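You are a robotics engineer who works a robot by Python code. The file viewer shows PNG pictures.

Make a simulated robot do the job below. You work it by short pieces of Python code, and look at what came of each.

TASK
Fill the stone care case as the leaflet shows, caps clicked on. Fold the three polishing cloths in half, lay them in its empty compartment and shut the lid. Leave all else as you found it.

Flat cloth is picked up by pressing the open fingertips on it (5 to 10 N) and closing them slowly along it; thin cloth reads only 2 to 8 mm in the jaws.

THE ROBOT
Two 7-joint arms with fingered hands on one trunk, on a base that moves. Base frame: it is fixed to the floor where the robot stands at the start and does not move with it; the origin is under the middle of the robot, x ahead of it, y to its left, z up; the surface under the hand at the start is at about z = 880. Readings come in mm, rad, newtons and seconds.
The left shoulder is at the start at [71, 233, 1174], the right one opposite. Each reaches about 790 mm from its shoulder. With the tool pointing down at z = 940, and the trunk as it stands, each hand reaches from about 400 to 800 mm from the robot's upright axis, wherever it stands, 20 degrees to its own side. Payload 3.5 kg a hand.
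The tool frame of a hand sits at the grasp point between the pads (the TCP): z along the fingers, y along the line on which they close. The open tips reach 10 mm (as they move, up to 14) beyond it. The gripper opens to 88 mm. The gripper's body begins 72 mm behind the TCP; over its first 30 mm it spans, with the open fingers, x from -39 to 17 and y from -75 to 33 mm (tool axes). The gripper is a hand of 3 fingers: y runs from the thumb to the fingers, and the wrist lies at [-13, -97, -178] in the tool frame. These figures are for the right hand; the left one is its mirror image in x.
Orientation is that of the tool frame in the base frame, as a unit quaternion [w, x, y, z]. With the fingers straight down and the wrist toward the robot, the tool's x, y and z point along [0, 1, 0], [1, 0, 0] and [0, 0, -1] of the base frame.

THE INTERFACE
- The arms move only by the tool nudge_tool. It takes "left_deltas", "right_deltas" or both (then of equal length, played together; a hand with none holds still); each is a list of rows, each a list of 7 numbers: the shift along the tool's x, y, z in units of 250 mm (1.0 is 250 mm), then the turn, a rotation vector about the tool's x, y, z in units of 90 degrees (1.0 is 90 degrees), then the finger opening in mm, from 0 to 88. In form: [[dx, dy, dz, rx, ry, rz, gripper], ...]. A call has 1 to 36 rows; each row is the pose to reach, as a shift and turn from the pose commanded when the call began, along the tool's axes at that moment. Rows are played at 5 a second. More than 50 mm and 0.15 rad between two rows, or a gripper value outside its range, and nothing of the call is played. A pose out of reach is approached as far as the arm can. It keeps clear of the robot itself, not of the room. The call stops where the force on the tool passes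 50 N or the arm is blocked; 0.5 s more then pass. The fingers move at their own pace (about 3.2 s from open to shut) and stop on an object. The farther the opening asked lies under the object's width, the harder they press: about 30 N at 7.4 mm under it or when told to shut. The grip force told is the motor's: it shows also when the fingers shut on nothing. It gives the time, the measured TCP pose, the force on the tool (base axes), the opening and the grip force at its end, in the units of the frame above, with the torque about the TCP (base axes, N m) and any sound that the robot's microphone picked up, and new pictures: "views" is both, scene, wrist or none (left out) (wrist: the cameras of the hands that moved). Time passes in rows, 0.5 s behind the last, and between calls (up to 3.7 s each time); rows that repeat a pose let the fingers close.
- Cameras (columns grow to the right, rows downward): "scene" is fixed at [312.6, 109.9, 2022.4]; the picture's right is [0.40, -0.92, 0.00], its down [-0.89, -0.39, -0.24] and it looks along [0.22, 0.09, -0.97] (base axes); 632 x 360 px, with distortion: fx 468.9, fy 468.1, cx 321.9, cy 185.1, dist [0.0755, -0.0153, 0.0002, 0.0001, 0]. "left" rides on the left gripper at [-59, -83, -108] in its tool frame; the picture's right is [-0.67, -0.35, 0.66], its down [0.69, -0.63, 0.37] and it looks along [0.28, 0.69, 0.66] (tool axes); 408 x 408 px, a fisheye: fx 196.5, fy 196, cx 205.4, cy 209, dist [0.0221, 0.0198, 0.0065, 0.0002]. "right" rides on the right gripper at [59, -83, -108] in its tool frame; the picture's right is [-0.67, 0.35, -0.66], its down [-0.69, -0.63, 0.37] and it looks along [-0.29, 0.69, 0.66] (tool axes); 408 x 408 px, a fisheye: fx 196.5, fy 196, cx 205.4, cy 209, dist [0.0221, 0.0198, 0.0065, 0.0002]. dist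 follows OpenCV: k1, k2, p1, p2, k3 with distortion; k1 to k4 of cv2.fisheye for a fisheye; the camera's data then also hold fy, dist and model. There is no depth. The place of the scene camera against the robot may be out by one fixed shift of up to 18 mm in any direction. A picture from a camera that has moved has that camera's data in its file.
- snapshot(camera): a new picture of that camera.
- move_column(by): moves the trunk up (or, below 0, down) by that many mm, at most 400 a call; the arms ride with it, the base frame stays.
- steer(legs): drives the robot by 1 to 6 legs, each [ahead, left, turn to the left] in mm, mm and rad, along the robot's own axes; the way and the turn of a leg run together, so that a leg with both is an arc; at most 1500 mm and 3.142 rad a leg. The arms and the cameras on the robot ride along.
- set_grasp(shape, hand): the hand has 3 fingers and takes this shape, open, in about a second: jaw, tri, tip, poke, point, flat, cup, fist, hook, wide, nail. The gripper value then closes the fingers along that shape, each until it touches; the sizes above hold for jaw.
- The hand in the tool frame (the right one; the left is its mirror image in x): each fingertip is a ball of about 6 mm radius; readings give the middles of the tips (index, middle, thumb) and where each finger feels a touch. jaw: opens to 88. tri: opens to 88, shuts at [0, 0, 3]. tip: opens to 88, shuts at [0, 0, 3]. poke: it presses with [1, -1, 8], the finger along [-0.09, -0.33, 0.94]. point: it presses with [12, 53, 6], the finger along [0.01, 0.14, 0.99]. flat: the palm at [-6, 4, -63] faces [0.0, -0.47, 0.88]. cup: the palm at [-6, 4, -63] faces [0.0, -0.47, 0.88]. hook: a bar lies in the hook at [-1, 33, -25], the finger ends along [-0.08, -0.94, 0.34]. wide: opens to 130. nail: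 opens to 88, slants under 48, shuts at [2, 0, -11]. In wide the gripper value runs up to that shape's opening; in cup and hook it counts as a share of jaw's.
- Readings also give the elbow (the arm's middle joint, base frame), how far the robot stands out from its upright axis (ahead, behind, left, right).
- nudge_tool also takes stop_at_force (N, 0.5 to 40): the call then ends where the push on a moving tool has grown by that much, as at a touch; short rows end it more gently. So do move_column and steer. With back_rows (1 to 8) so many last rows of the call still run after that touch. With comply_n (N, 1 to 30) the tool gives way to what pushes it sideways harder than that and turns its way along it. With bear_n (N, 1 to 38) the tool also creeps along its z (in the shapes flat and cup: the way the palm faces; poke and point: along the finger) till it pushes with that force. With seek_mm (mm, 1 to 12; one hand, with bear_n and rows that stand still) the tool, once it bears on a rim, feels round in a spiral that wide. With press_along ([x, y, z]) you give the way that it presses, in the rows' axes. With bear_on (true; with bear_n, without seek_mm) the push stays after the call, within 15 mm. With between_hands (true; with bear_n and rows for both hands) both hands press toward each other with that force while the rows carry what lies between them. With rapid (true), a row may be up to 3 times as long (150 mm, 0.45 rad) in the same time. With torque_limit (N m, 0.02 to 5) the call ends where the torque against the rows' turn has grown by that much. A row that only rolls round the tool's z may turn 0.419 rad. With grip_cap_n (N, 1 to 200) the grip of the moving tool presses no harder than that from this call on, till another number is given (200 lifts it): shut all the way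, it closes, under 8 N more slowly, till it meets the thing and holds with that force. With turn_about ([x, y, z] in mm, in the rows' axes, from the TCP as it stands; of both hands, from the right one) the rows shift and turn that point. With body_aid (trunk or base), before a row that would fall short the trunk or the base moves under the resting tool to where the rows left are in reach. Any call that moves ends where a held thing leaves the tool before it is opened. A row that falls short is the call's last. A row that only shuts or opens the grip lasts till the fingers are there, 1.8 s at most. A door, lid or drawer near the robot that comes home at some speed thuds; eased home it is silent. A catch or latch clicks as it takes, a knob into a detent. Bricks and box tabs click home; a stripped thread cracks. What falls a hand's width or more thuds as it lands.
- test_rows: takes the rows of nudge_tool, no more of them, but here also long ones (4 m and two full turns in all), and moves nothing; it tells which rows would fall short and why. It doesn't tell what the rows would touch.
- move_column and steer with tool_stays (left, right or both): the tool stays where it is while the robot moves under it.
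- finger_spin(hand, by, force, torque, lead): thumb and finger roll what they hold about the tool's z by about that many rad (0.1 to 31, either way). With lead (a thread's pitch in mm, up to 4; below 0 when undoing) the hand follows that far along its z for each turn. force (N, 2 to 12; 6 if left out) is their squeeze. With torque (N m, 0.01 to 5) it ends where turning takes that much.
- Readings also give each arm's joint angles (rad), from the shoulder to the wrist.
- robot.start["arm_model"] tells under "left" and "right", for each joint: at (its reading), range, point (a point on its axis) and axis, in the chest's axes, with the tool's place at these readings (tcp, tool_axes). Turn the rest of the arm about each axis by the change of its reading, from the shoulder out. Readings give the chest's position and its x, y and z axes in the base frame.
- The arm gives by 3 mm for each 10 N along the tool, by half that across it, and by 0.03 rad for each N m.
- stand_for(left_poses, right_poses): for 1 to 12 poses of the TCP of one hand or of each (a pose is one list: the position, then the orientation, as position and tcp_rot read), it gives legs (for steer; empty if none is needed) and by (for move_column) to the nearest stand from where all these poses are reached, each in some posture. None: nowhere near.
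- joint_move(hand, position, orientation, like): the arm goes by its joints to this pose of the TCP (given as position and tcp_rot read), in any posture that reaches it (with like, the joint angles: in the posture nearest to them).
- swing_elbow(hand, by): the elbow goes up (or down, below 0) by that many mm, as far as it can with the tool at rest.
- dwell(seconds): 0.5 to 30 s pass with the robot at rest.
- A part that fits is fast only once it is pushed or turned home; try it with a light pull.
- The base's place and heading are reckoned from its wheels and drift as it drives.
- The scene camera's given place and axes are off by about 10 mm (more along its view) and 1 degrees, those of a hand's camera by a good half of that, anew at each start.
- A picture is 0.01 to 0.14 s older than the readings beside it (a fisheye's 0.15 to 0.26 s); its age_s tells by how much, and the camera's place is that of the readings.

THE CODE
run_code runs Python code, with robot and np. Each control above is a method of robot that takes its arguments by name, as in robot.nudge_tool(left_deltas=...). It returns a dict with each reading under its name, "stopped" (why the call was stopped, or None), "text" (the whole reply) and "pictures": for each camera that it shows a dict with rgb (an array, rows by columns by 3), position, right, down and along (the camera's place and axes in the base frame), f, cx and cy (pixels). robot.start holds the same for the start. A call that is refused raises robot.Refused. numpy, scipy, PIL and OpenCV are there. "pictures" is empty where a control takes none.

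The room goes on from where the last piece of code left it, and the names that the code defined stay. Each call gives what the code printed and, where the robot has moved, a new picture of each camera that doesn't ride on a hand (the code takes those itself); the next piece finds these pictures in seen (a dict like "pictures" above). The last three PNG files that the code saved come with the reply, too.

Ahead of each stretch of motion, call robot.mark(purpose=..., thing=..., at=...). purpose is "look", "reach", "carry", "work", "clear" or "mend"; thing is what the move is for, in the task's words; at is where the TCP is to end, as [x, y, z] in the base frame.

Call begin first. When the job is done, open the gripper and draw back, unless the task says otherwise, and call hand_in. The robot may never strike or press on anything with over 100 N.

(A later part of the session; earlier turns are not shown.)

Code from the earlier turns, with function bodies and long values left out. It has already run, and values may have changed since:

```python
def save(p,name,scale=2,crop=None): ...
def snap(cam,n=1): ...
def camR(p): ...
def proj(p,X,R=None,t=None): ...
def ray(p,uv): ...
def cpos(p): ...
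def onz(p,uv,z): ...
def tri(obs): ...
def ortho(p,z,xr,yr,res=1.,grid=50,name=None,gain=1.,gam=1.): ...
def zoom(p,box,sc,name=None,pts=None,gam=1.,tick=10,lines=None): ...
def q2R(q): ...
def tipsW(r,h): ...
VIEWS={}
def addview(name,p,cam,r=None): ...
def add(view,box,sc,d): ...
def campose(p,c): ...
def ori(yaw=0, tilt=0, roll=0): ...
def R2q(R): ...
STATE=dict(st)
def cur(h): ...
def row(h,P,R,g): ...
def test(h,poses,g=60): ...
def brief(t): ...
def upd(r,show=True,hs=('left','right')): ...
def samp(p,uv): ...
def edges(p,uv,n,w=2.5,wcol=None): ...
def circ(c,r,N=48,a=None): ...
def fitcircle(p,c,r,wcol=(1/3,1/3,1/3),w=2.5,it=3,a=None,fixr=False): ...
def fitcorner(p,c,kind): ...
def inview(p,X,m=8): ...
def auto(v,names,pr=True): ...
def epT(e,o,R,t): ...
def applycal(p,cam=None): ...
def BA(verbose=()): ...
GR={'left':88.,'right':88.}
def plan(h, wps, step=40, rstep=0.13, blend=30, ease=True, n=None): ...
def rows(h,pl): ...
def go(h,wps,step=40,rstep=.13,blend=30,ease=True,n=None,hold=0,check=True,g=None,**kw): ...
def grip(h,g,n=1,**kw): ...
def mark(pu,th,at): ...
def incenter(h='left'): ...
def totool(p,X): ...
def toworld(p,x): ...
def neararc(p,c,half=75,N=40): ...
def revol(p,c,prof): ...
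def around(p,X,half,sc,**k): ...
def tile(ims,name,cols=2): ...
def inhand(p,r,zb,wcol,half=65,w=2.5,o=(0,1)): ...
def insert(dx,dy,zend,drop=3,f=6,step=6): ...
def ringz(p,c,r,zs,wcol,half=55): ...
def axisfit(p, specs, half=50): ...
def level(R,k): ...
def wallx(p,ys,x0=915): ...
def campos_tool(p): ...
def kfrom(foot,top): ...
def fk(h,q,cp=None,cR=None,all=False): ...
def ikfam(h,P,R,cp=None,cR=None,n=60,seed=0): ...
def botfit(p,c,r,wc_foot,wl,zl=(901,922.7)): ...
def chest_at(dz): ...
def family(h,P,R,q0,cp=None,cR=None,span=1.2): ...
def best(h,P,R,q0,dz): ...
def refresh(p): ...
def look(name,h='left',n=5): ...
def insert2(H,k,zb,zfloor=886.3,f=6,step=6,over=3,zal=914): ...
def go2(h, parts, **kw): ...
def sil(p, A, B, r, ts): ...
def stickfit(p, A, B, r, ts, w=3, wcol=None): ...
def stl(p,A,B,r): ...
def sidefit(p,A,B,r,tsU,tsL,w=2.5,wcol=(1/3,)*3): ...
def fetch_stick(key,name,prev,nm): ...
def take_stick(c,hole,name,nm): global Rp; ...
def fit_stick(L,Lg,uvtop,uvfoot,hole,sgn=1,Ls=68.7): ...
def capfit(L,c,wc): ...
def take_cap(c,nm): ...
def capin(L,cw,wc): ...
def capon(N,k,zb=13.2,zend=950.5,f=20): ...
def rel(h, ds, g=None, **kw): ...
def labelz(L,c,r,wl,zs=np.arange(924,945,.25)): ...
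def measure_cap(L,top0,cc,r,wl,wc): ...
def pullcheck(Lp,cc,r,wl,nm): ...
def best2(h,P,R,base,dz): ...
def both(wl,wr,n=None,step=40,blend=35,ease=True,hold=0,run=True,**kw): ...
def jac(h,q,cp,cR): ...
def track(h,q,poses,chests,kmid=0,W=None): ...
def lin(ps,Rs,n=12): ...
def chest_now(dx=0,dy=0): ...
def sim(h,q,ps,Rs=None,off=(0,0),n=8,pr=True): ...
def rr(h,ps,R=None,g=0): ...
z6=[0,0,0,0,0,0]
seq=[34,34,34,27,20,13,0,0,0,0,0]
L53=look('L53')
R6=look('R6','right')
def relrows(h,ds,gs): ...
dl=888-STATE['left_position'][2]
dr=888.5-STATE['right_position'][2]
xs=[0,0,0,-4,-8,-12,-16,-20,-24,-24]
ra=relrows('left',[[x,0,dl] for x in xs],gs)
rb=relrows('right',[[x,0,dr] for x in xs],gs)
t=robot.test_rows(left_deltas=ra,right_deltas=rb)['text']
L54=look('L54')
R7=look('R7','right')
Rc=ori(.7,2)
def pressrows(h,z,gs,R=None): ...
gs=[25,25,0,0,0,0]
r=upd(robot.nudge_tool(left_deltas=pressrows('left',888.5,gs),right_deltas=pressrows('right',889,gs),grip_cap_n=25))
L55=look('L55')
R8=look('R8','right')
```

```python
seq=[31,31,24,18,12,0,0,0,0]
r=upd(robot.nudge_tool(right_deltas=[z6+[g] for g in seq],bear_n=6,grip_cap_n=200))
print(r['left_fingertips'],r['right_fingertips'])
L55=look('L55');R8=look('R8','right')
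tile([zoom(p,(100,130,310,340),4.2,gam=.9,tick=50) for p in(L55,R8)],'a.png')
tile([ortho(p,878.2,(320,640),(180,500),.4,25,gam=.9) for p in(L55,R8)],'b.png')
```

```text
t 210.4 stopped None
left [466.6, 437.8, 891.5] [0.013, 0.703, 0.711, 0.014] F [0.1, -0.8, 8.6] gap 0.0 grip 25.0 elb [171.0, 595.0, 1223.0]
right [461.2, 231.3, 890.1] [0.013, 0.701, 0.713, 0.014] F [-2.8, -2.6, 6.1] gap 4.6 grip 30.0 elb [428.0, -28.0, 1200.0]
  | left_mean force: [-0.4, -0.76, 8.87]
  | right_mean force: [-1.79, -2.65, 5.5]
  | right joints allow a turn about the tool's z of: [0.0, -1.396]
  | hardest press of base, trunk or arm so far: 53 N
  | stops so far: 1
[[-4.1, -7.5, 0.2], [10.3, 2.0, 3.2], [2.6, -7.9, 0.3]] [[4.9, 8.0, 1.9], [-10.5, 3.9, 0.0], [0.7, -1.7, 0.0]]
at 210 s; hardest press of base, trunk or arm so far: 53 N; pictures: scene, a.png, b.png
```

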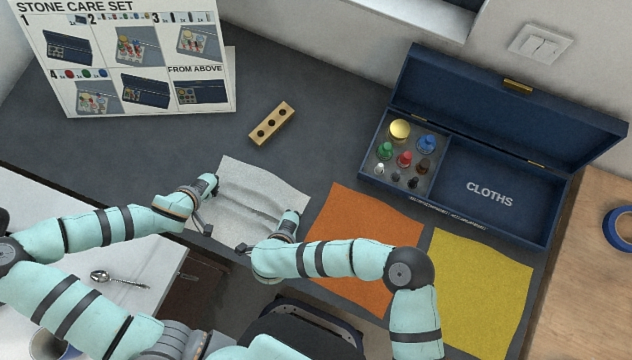

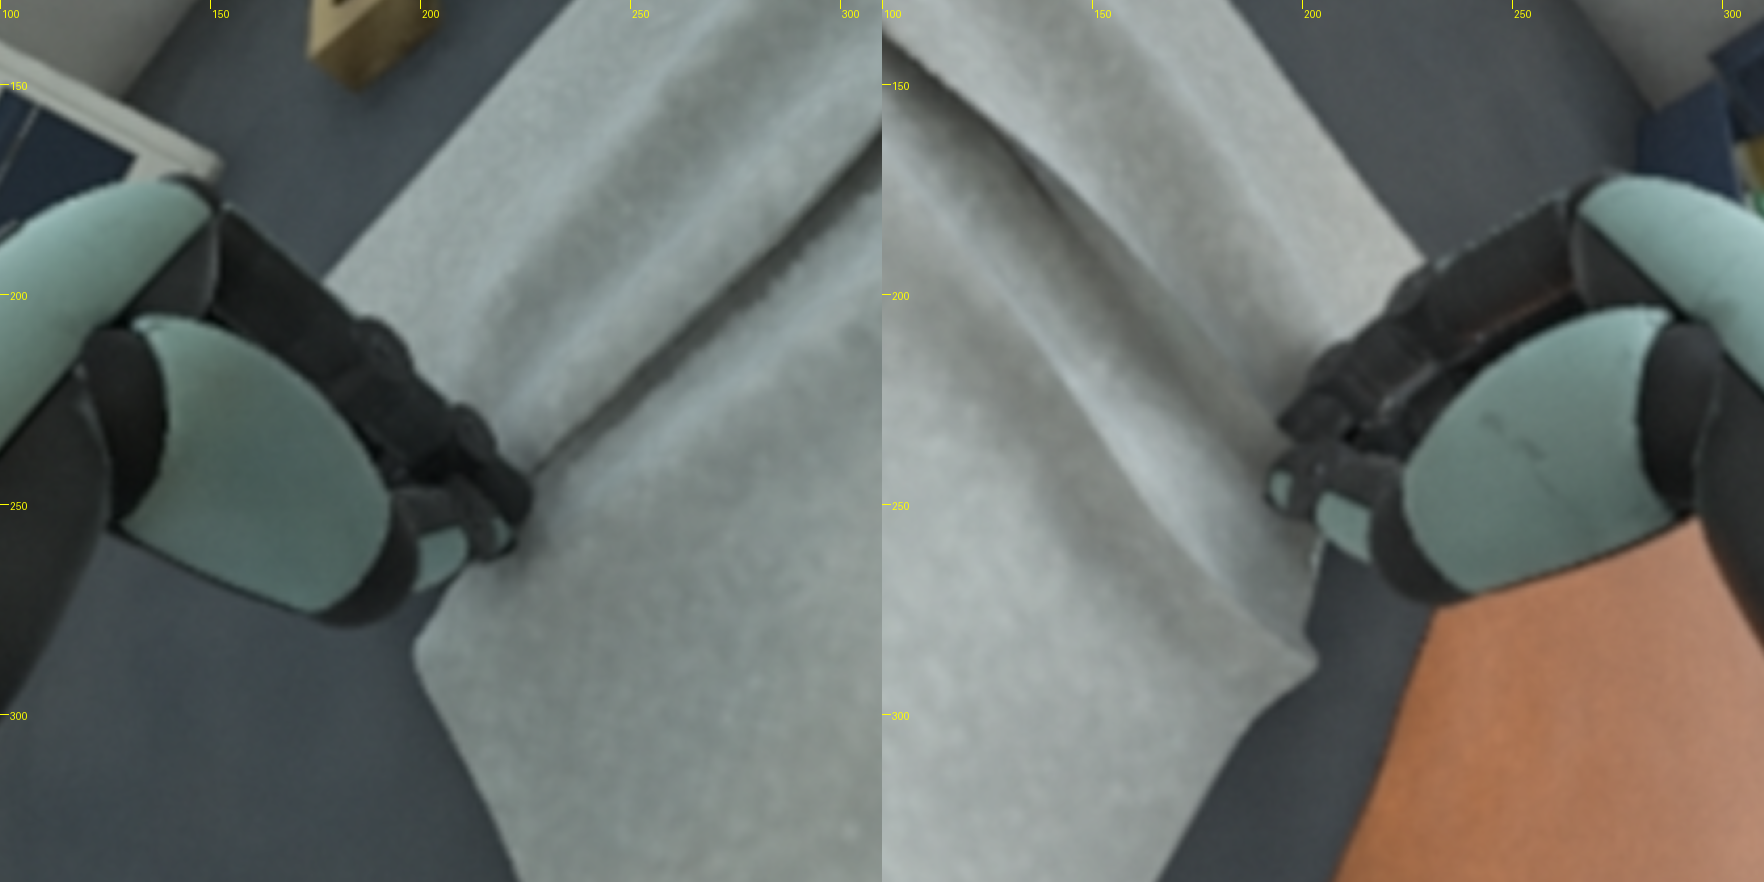

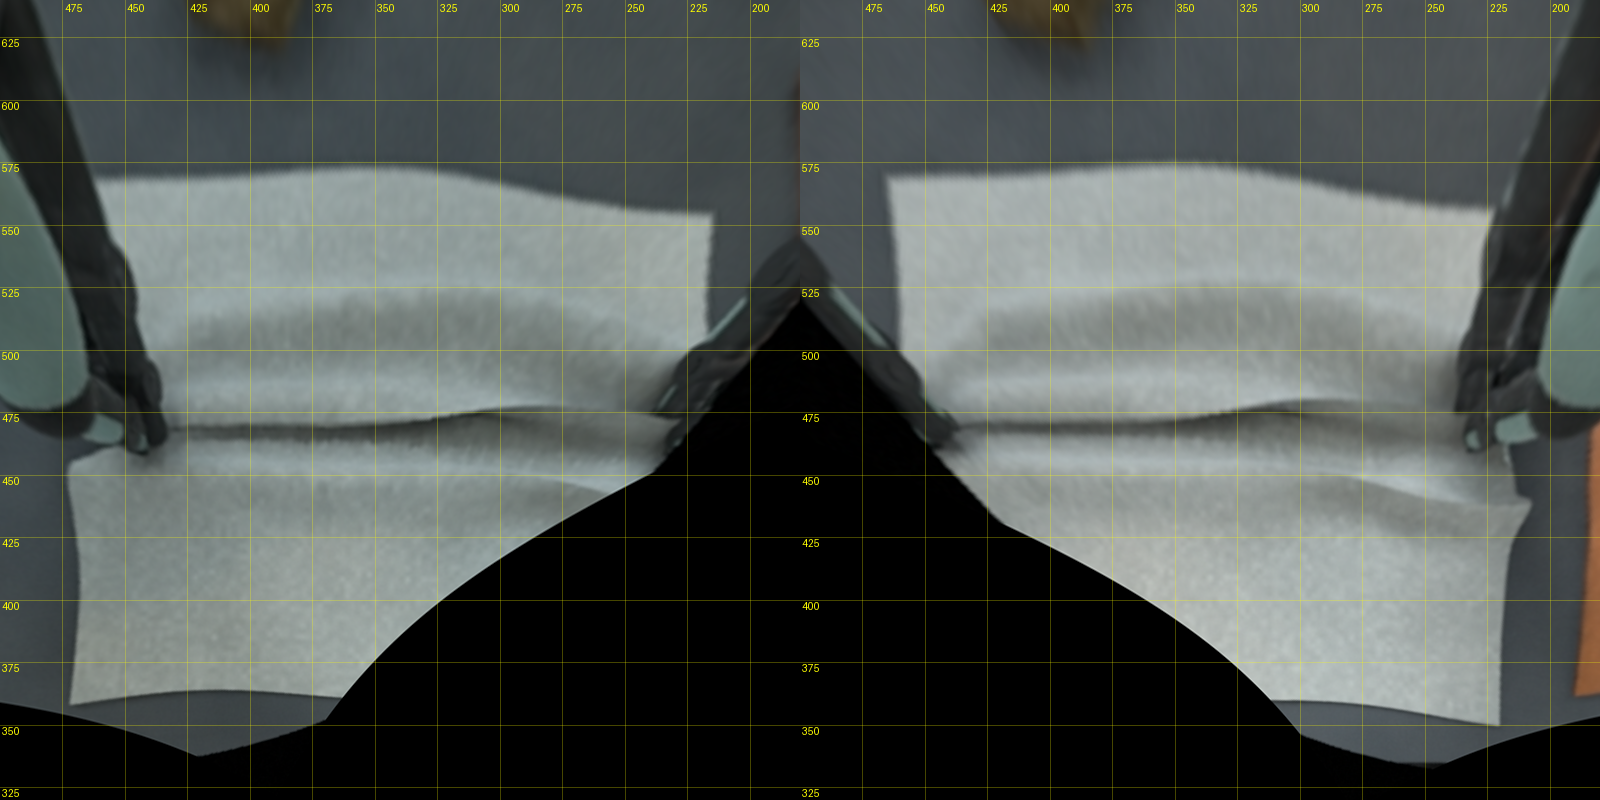

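```python
Rc=ori(.7,0)
pl,_=cur('left');pr,_=cur('right');GR['left']=GR['right']=0
mark('carry','white cloth',[pl[0],pl[1],1040])
r=both([(pl+[0,0,48],Rc)],[(pr+[0,0,48],Rc)],n=6,ease=False)
L56=look('L56');R9=look('R9','right')
tile([zoom(p,(0,0,408,408),2.2,gam=.9,tick=50) for p in(L56,R9)],'a.png')
```

```text
t 211.8 stopped stopped in row 4 (left hand): the held thing left the tool; the commanded pose is now the measured one
left [465.7, 438.5, 917.5] [0.004, 0.703, 0.711, 0.003] F [-1.0, -0.5, 0.5] gap 0.0 grip 14.0 elb [149.0, 601.0, 1211.0]
right [461.2, 231.6, 915.0] [0.004, 0.703, 0.711, 0.003] F [-1.4, -2.3, -0.5] gap 1.3 grip 29.9 elb [428.0, -34.0, 1218.0]
  | left joints allow a turn about the tool's z of: [0.349, -1.222]
  | right joints allow a turn about the tool's z of: [0.0, -1.396]
  | hardest press of base, trunk or arm so far: 53 N
  | stops so far: 1
  | stopped in row 4 (left hand): the held thing left the tool; the commanded pose is now the measured one
at 212 s; hardest press of base, trunk or arm so far: 53 N; pictures: scene, a.png
```

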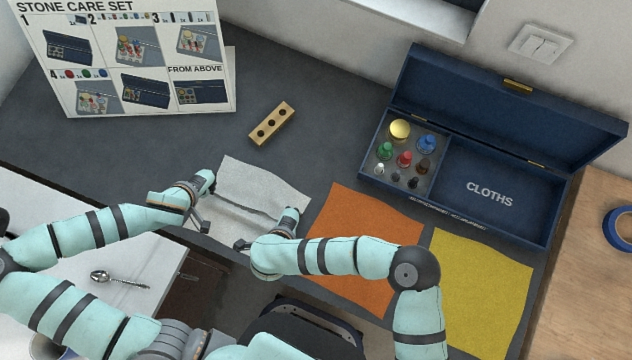

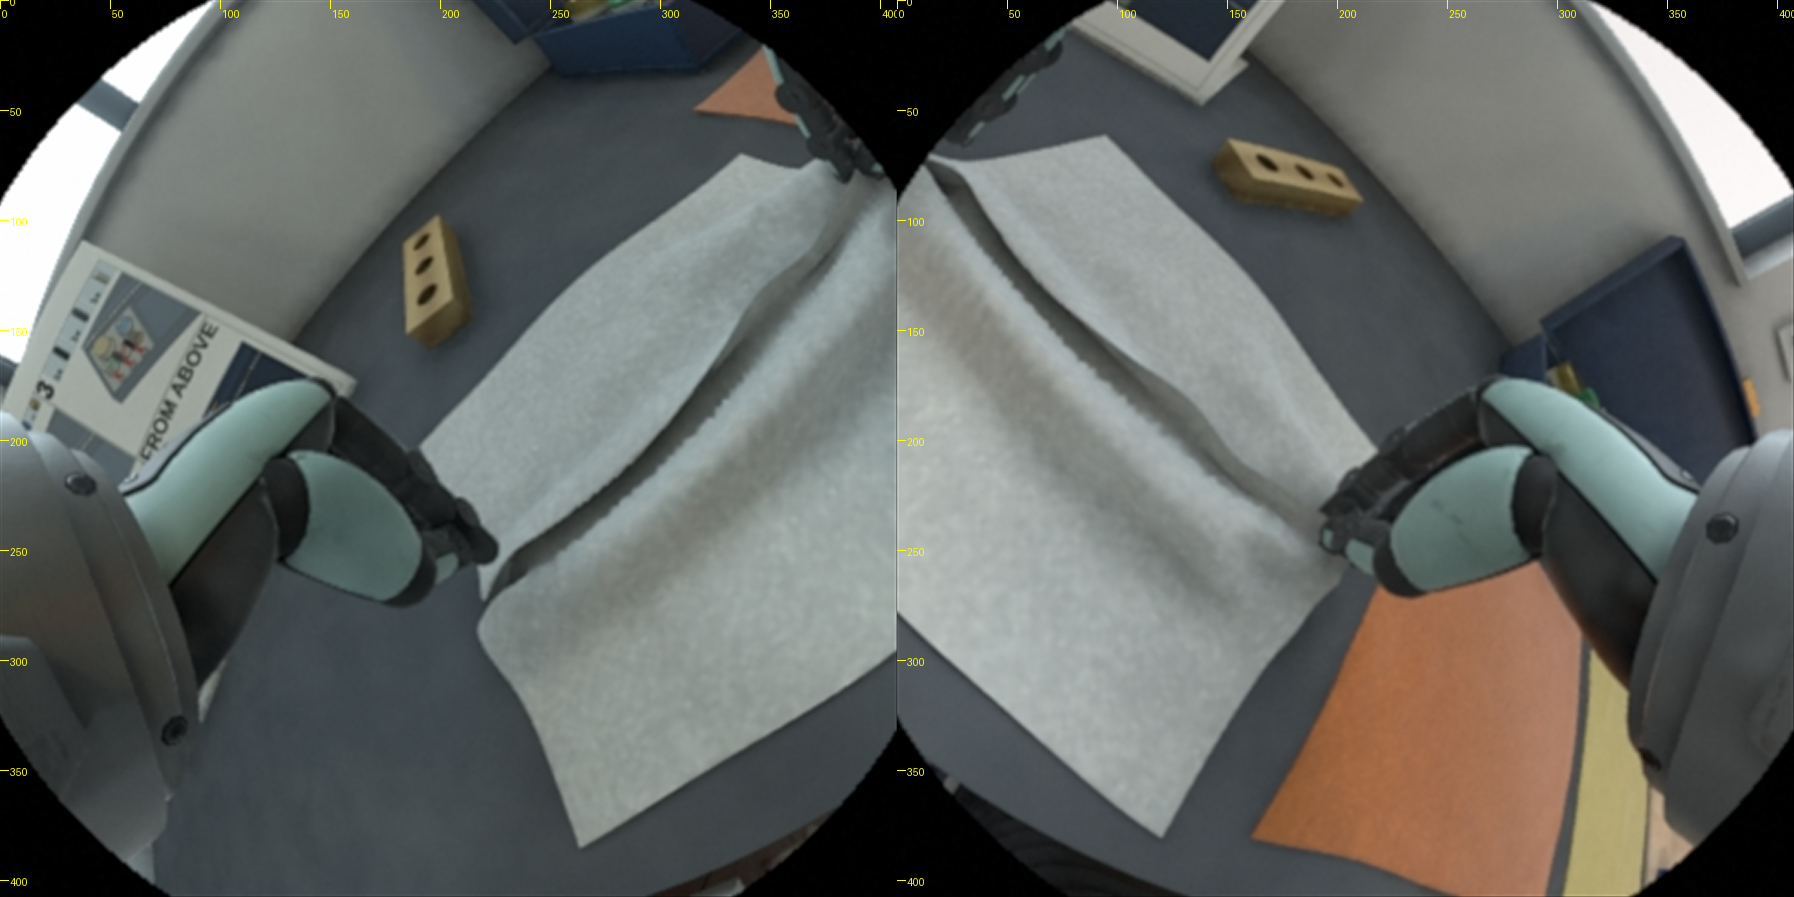

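```python
mark('mend','white cloth',[490,440,915])
pl,_=cur('left');pr,_=cur('right')
r=both([(pl+[2,0,0],Rc,52)],[([pr[0]+4,pr[1]-2,898],Rc,0)],n=4,ease=False)
r=upd(robot.nudge_tool(right_deltas=[z6+[52]]*2));GR['right']=52
Rf=ori(0,-4)
r=both([([490,436,922],Rf,52)],[([467,231,925],Rc,52),([484,240,922],Rf,52)],step=15,blend=10)
L57=look('L57');R10=look('R10','right')
tile([zoom(p,(0,0,408,408),2.2,gam=.9,tick=50) for p in(L57,R10)],'a.png')
tile([ortho(p,878.2,(320,640),(180,500),.4,25,gam=.9) for p in(L57,R10)],'b.png')
```

```text
t 213.8 stopped None
left [467.2, 437.7, 917.2] [0.002, 0.703, 0.711, -0.002] F [-1.6, -0.1, 0.7] gap 50.4 grip 0.1 elb [153.0, 600.0, 1213.0]
right [465.5, 229.7, 897.5] [0.0, 0.703, 0.711, 0.0] F [-2.0, -3.0, 1.8] gap 0.6 grip 30.0 elb [431.0, -35.0, 1206.0]
  | left joints allow a turn about the tool's z of: [0.349, -1.222]
  | right joints allow a turn about the tool's z of: [0.175, -1.396]
  | hardest press of base, trunk or arm so far: 53 N
  | stops so far: 1
t 215.1 stopped None
left [467.2, 437.8, 917.2] [0.002, 0.703, 0.711, -0.002] F [-1.6, -0.2, 0.7] gap 50.4 grip 0.1 elb [153.0, 600.0, 1213.0]
right [465.5, 229.7, 897.6] [0.0, 0.703, 0.711, 0.0] F [-1.8, -3.0, 1.7] gap 52.1 grip 0.1 elb [431.0, -35.0, 1206.0]
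  | left_mean force: [-1.54, -0.12, 0.76]
  | right_mean force: [-1.85, -3.05, 1.74]
  | right joints allow a turn about the tool's z of: [0.175, -1.396]
  | hardest press of base, trunk or arm so far: 53 N
  | stops so far: 1
t 216.7 stopped None
left [490.0, 435.3, 922.2] [-0.026, 0.706, 0.707, -0.026] F [-1.0, 0.4, 0.2] gap 50.4 grip 0.2 elb [190.0, 587.0, 1238.0]
right [483.3, 240.3, 921.9] [-0.025, 0.706, 0.707, -0.024] F [-1.1, -5.6, -0.5] gap 51.9 grip 0.0 elb [432.0, -40.0, 1213.0]
  | left joints allow a turn about the tool's z of: [0.175, -1.396]
  | right joints allow a turn about the tool's z of: [0.175, -1.222]
  | hardest press of base, trunk or arm so far: 53 N
  | stops so far: 1
at 217 s; hardest press of base, trunk or arm so far: 53 N; pictures: scene, a.png, b.png
```

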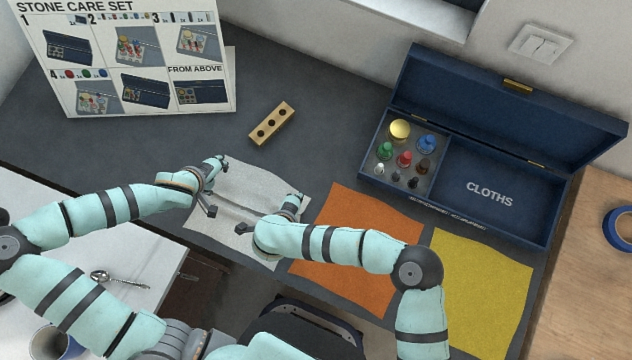

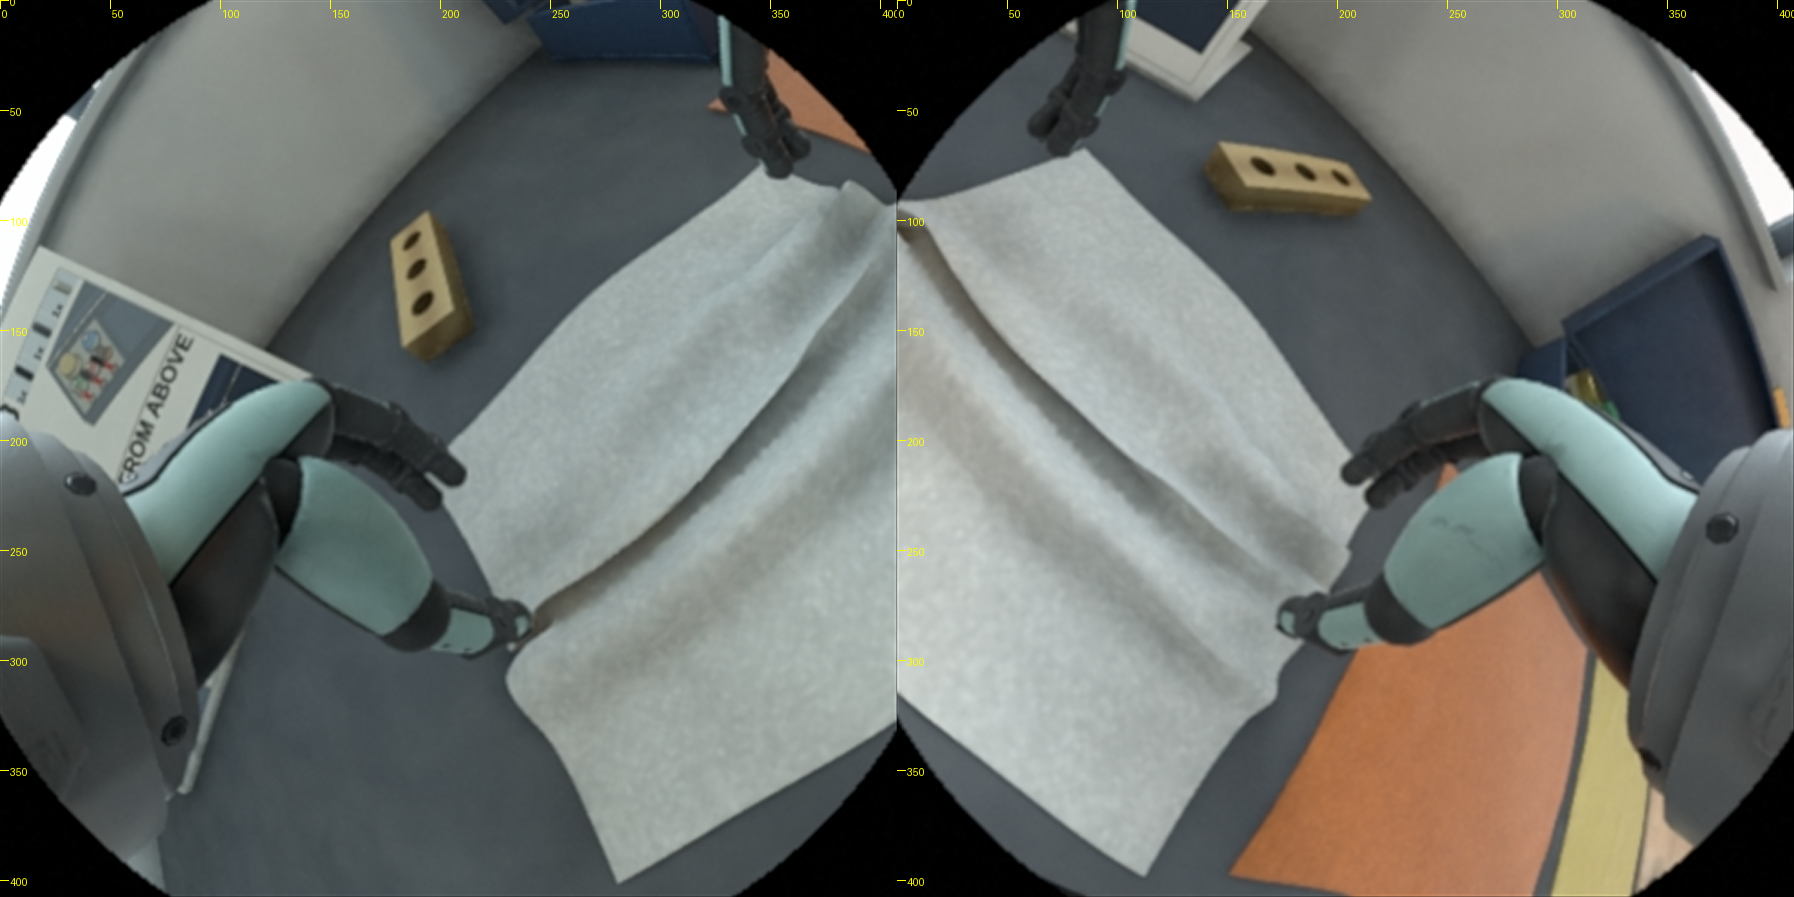

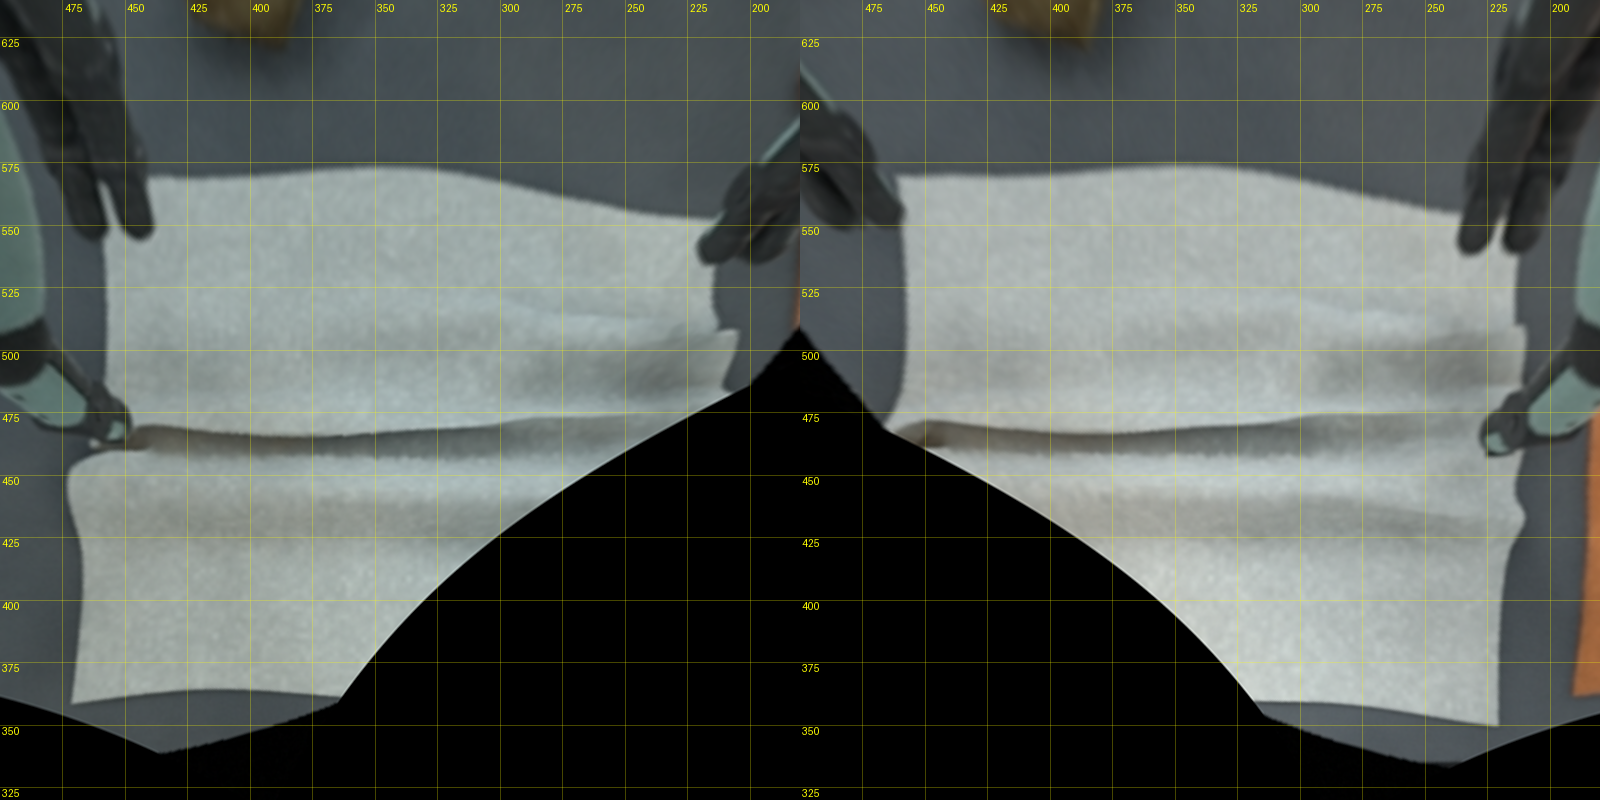

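```python
Rf=ori(0,-10)
r=both([([512,432,912],Rf,52),([512,432,899],Rf,52)],[([502,242,912],Rf,52),([502,242,899.5],Rf,52)],step=12,blend=8)
ts=[0,0,0,.1,.25,.4,.55,.7,.85,1,1]
r=upd(robot.nudge_tool(left_deltas=relrows('left',[[43*t,0,0] for t in ts],[52]*11),right_deltas=relrows('right',[[57*t,0,0] for t in ts],[52]*11),bear_n=5))
L58=look('L58');R11=look('R11','right')
S5=snap('scene',4);S5['cam']='scene';applycal(S5)
tile([ortho(p,878.2,(320,640),(180,500),.4,25,gam=.9) for p in(L58,R11,S5)],'b.png')
```

```text
t 218.3 stopped None
left [512.1, 432.6, 899.1] [-0.063, 0.705, 0.704, -0.059] F [-1.8, -0.8, 0.7] gap 50.4 grip 0.1 elb [245.0, 558.0, 1265.0]
right [502.7, 241.6, 898.9] [-0.059, 0.705, 0.704, -0.061] F [-2.1, -1.8, 2.7] gap 51.9 grip 0.1 elb [437.0, -44.0, 1189.0]
  | left joints allow a turn about the tool's z of: [0.175, -1.396]
  | right joints allow a turn about the tool's z of: [0.175, -1.222]
  | hardest press of base, trunk or arm so far: 53 N
  | stops so far: 1
t 221.0 stopped None
left [552.1, 432.3, 895.6] [-0.061, 0.706, 0.704, -0.055] F [-7.4, -0.1, 8.7] gap 51.0 grip 0.1 elb [285.0, 531.0, 1273.0]
right [554.8, 241.9, 896.3] [-0.057, 0.705, 0.705, -0.058] F [-10.4, -2.3, 8.7] gap 51.4 grip 0.1 elb [437.0, -40.0, 1175.0]
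  | left joints allow a turn about the tool's z of: [0.0, -1.047]
  | right joints allow a turn about the tool's z of: [0.175, -1.047]
  | hardest press of base, trunk or arm so far: 53 N
  | stops so far: 1
at 221 s; hardest press of base, trunk or arm so far: 53 N; pictures: scene, b.png
```

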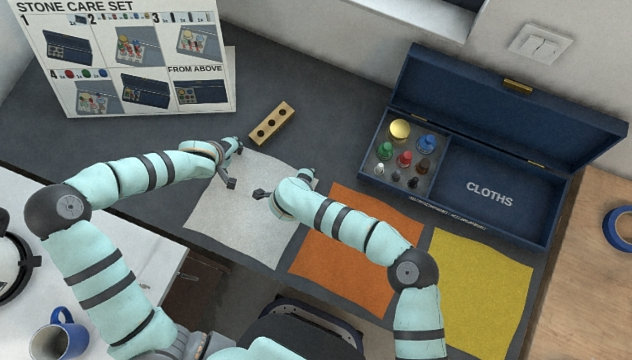

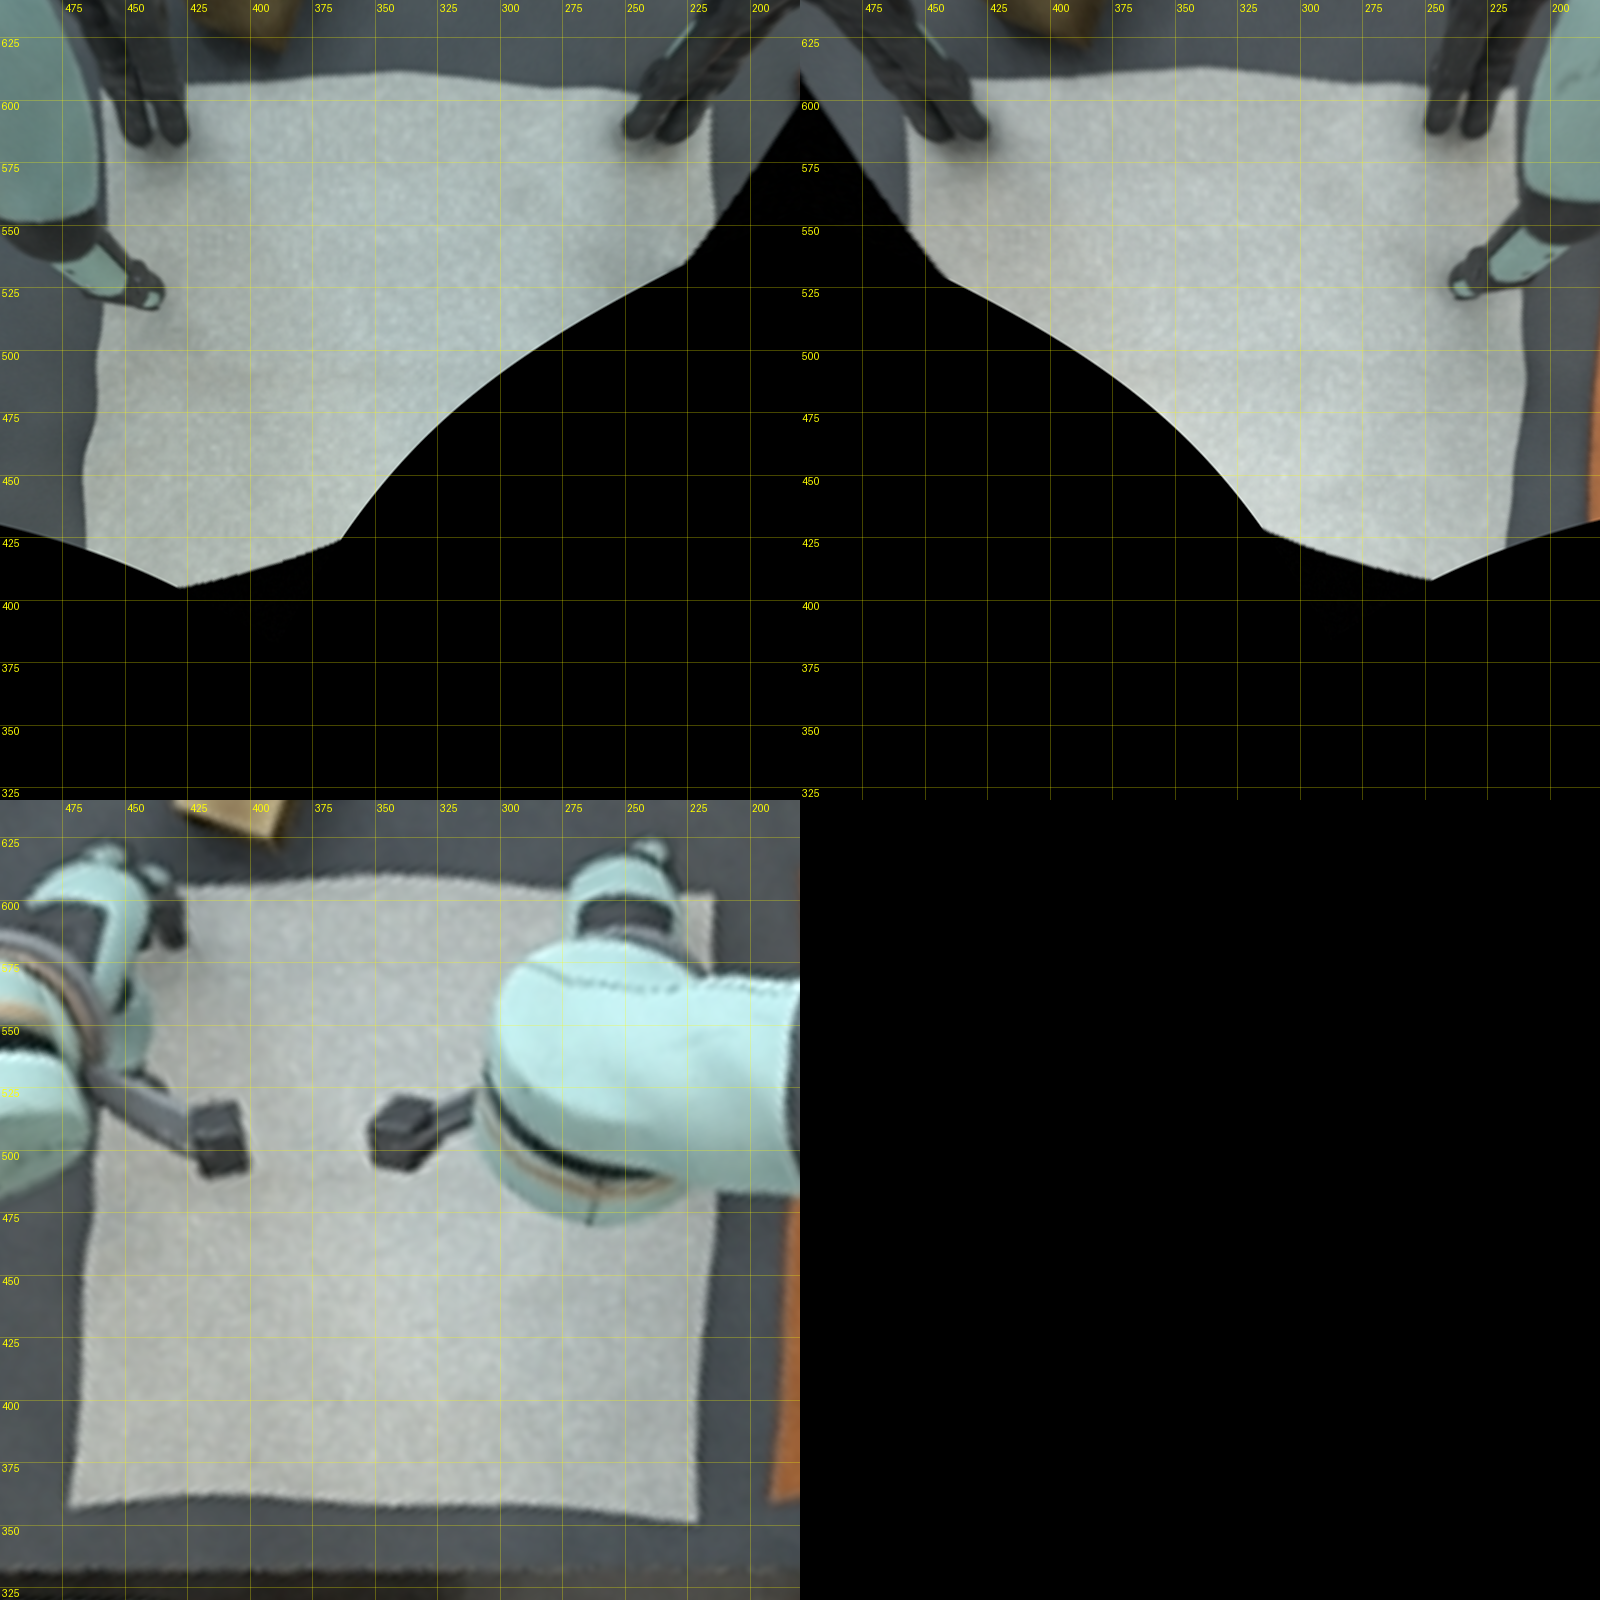

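```python
Rc=ori(.7,2.5)
PL=np.array([477.5,436.,0]);PR=np.array([473.5,236.,0])
pl,_=cur('left');pr,_=cur('right')
mark('reach','white cloth',[PL[0],PL[1],891])
r=both([(pl+[0,0,24],Rf,54),([PL[0],PL[1],918],Rc,54),([PL[0],PL[1],897],Rc,54)],[(pr+[0,0,24],Rf,54),([PR[0],PR[1],918],Rc,54),([PR[0],PR[1],897],Rc,54)],step=20,blend=10)
assert r['stopped'] is None
mark('work','white cloth',[PL[0],PL[1],891])
seq=[54]*5+[48,43,38,33,28,23,18,13,0,0,0,0]
r=upd(robot.nudge_tool(left_deltas=[z6+[g] for g in seq],right_deltas=[z6+[g] for g in seq],bear_n=7,grip_cap_n=200));GR['left']=GR['right']=0
print(r['left_fingertips'],r['right_fingertips'])
def cl(nm,box,z=878.2):
    a=look('L'+nm);b=look('R'+nm,'right');del VIEWS['L'+nm],VIEWS['R'+nm]
    tile([zoom(p,(60,90,350,380),3,gam=.9,tick=50) for p in(a,b)],'a.png')
    tile([ortho(p,z,box[0],box[1],.4,25,gam=.9) for p in(a,b)],'b.png');return a,b
La,Ra=cl('59',((320,640),(180,500)))
```

```text
t 223.4 stopped None
left [478.9, 436.7, 894.1] [0.014, 0.705, 0.709, 0.011] F [-1.1, -1.0, 1.0] gap 56.3 grip 0.0 elb [185.0, 590.0, 1234.0]
right [476.1, 235.9, 894.2] [0.013, 0.703, 0.711, 0.011] F [-1.2, -4.1, 0.2] gap 53.5 grip 0.1 elb [426.0, -27.0, 1207.0]
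  | left joints allow a turn about the tool's z of: [0.175, -1.047]
  | right joints allow a turn about the tool's z of: [0.0, -1.396]
  | hardest press of base, trunk or arm so far: 53 N
  | stops so far: 1
t 230.9 stopped None
left [479.5, 436.0, 889.2] [0.015, 0.705, 0.709, 0.011] F [-0.8, 0.0, 5.9] gap 6.1 grip 30.0 elb [193.0, 587.0, 1239.0]
right [475.9, 235.4, 890.3] [0.013, 0.703, 0.711, 0.012] F [-3.3, -2.0, 9.9] gap 5.5 grip 30.0 elb [426.0, -26.0, 1204.0]
  | left_mean force: [-0.32, -0.66, 6.13]
  | right_mean force: [-0.35, -1.9, 6.46]
  | left joints allow a turn about the tool's z of: [0.175, -1.047]
  | right joints allow a turn about the tool's z of: [0.0, -1.396]
  | hardest press of base, trunk or arm so far: 53 N
  | stops so far: 1
[[-6.1, 7.1, 1.1], [8.4, 7.0, 3.1], [-0.7, -0.6, -1.1]] [[5.1, 7.7, 2.3], [-9.0, 6.7, 2.1], [1.0, -3.1, 0.2]]
at 231 s; hardest press of base, trunk or arm so far: 53 N; pictures: scene, a.png, b.png
```

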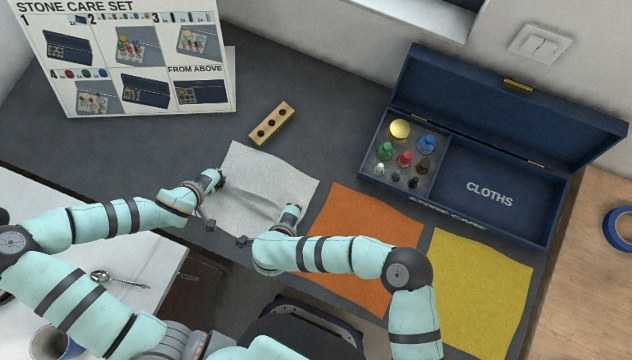

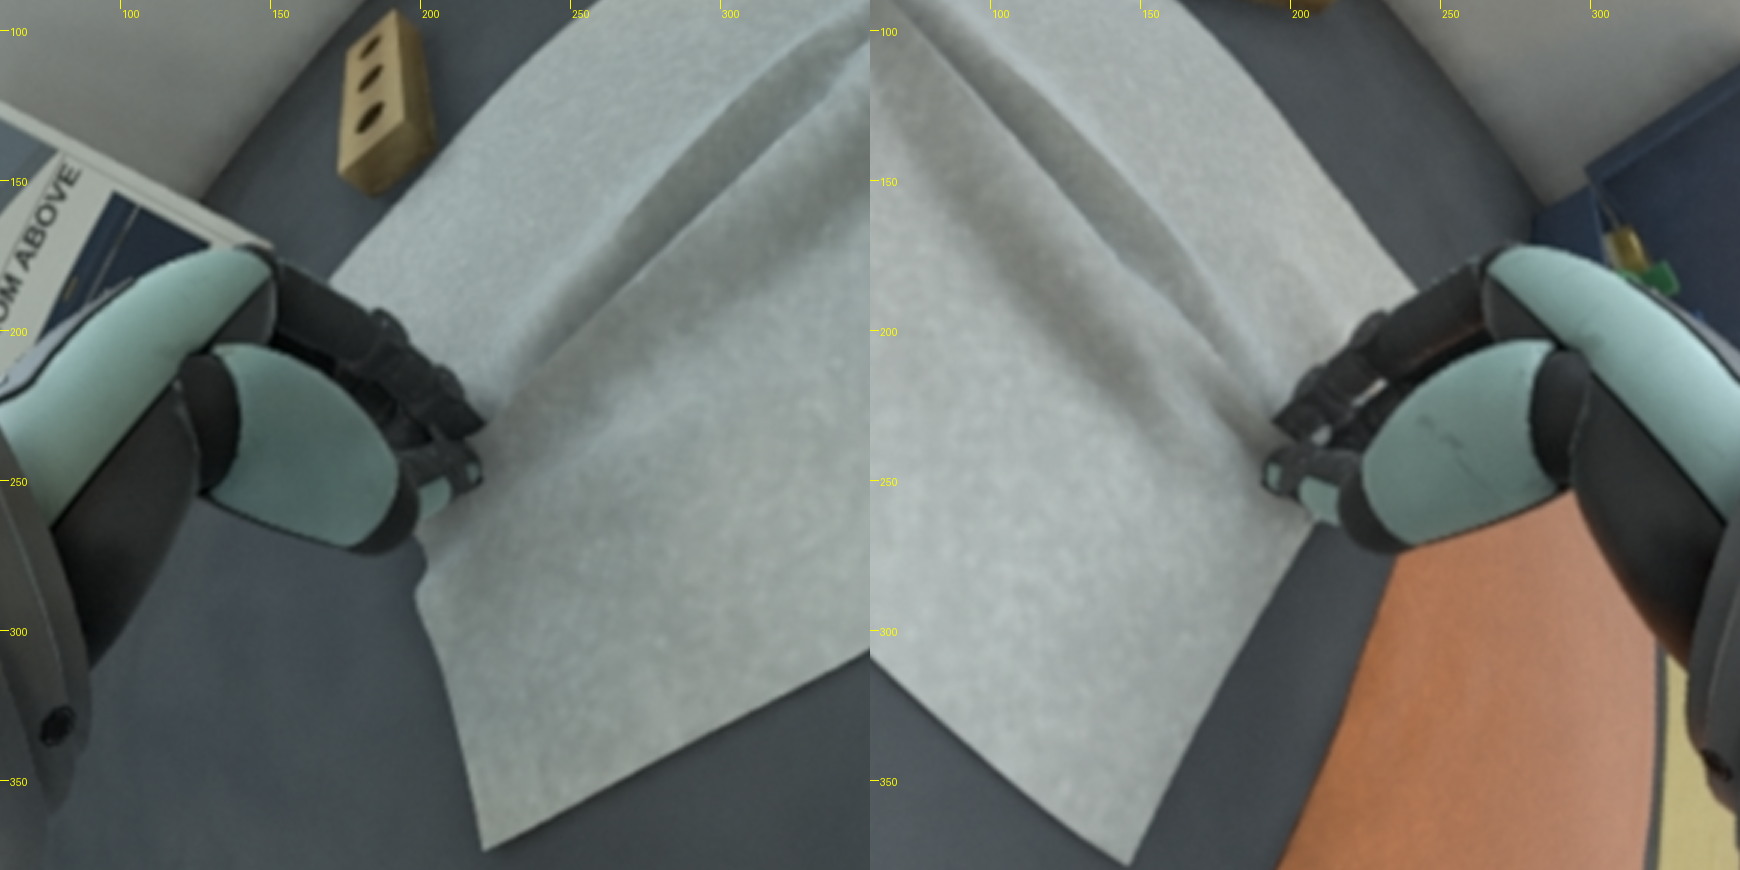

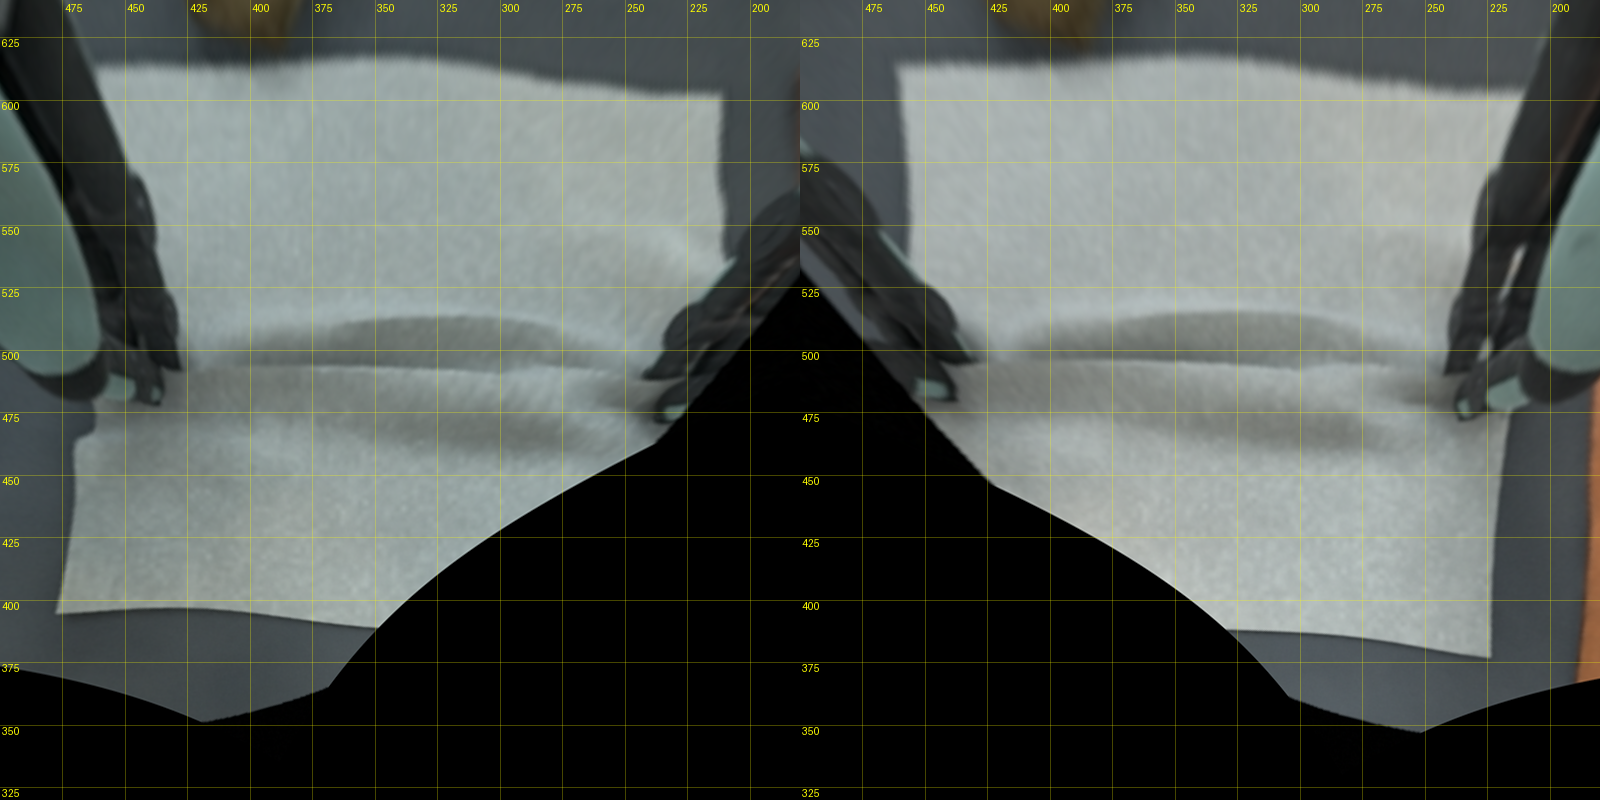

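```python
mark('mend','white cloth',[500,436,891])
seq=[14,22,30,38,46,54,54]
r=upd(robot.nudge_tool(left_deltas=[z6+[g] for g in seq],right_deltas=[z6+[g] for g in seq],bear_n=6));GR['left']=GR['right']=54
La,Ra=cl('60',((320,640),(180,500)))
```

```text
t 237.0 stopped None
left [475.8, 436.9, 890.4] [0.013, 0.705, 0.709, 0.009] F [-0.5, -0.4, 0.5] gap 34.0 grip 10.9 elb [190.0, 588.0, 1237.0]
right [472.6, 235.8, 891.1] [0.011, 0.703, 0.711, 0.009] F [-1.7, -2.5, 0.9] gap 38.0 grip 10.6 elb [426.0, -26.0, 1205.0]
  | left_mean force: [1.39, -1.17, 7.45]
  | right_mean force: [0.52, -1.98, 7.44]
  | left joints allow a turn about the tool's z of: [0.175, -1.047]
  | right joints allow a turn about the tool's z of: [0.0, -1.396]
  | hardest press of base, trunk or arm so far: 53 N
  | stops so far: 1
at 238 s; hardest press of base, trunk or arm so far: 53 N; pictures: scene, a.png, b.png
```

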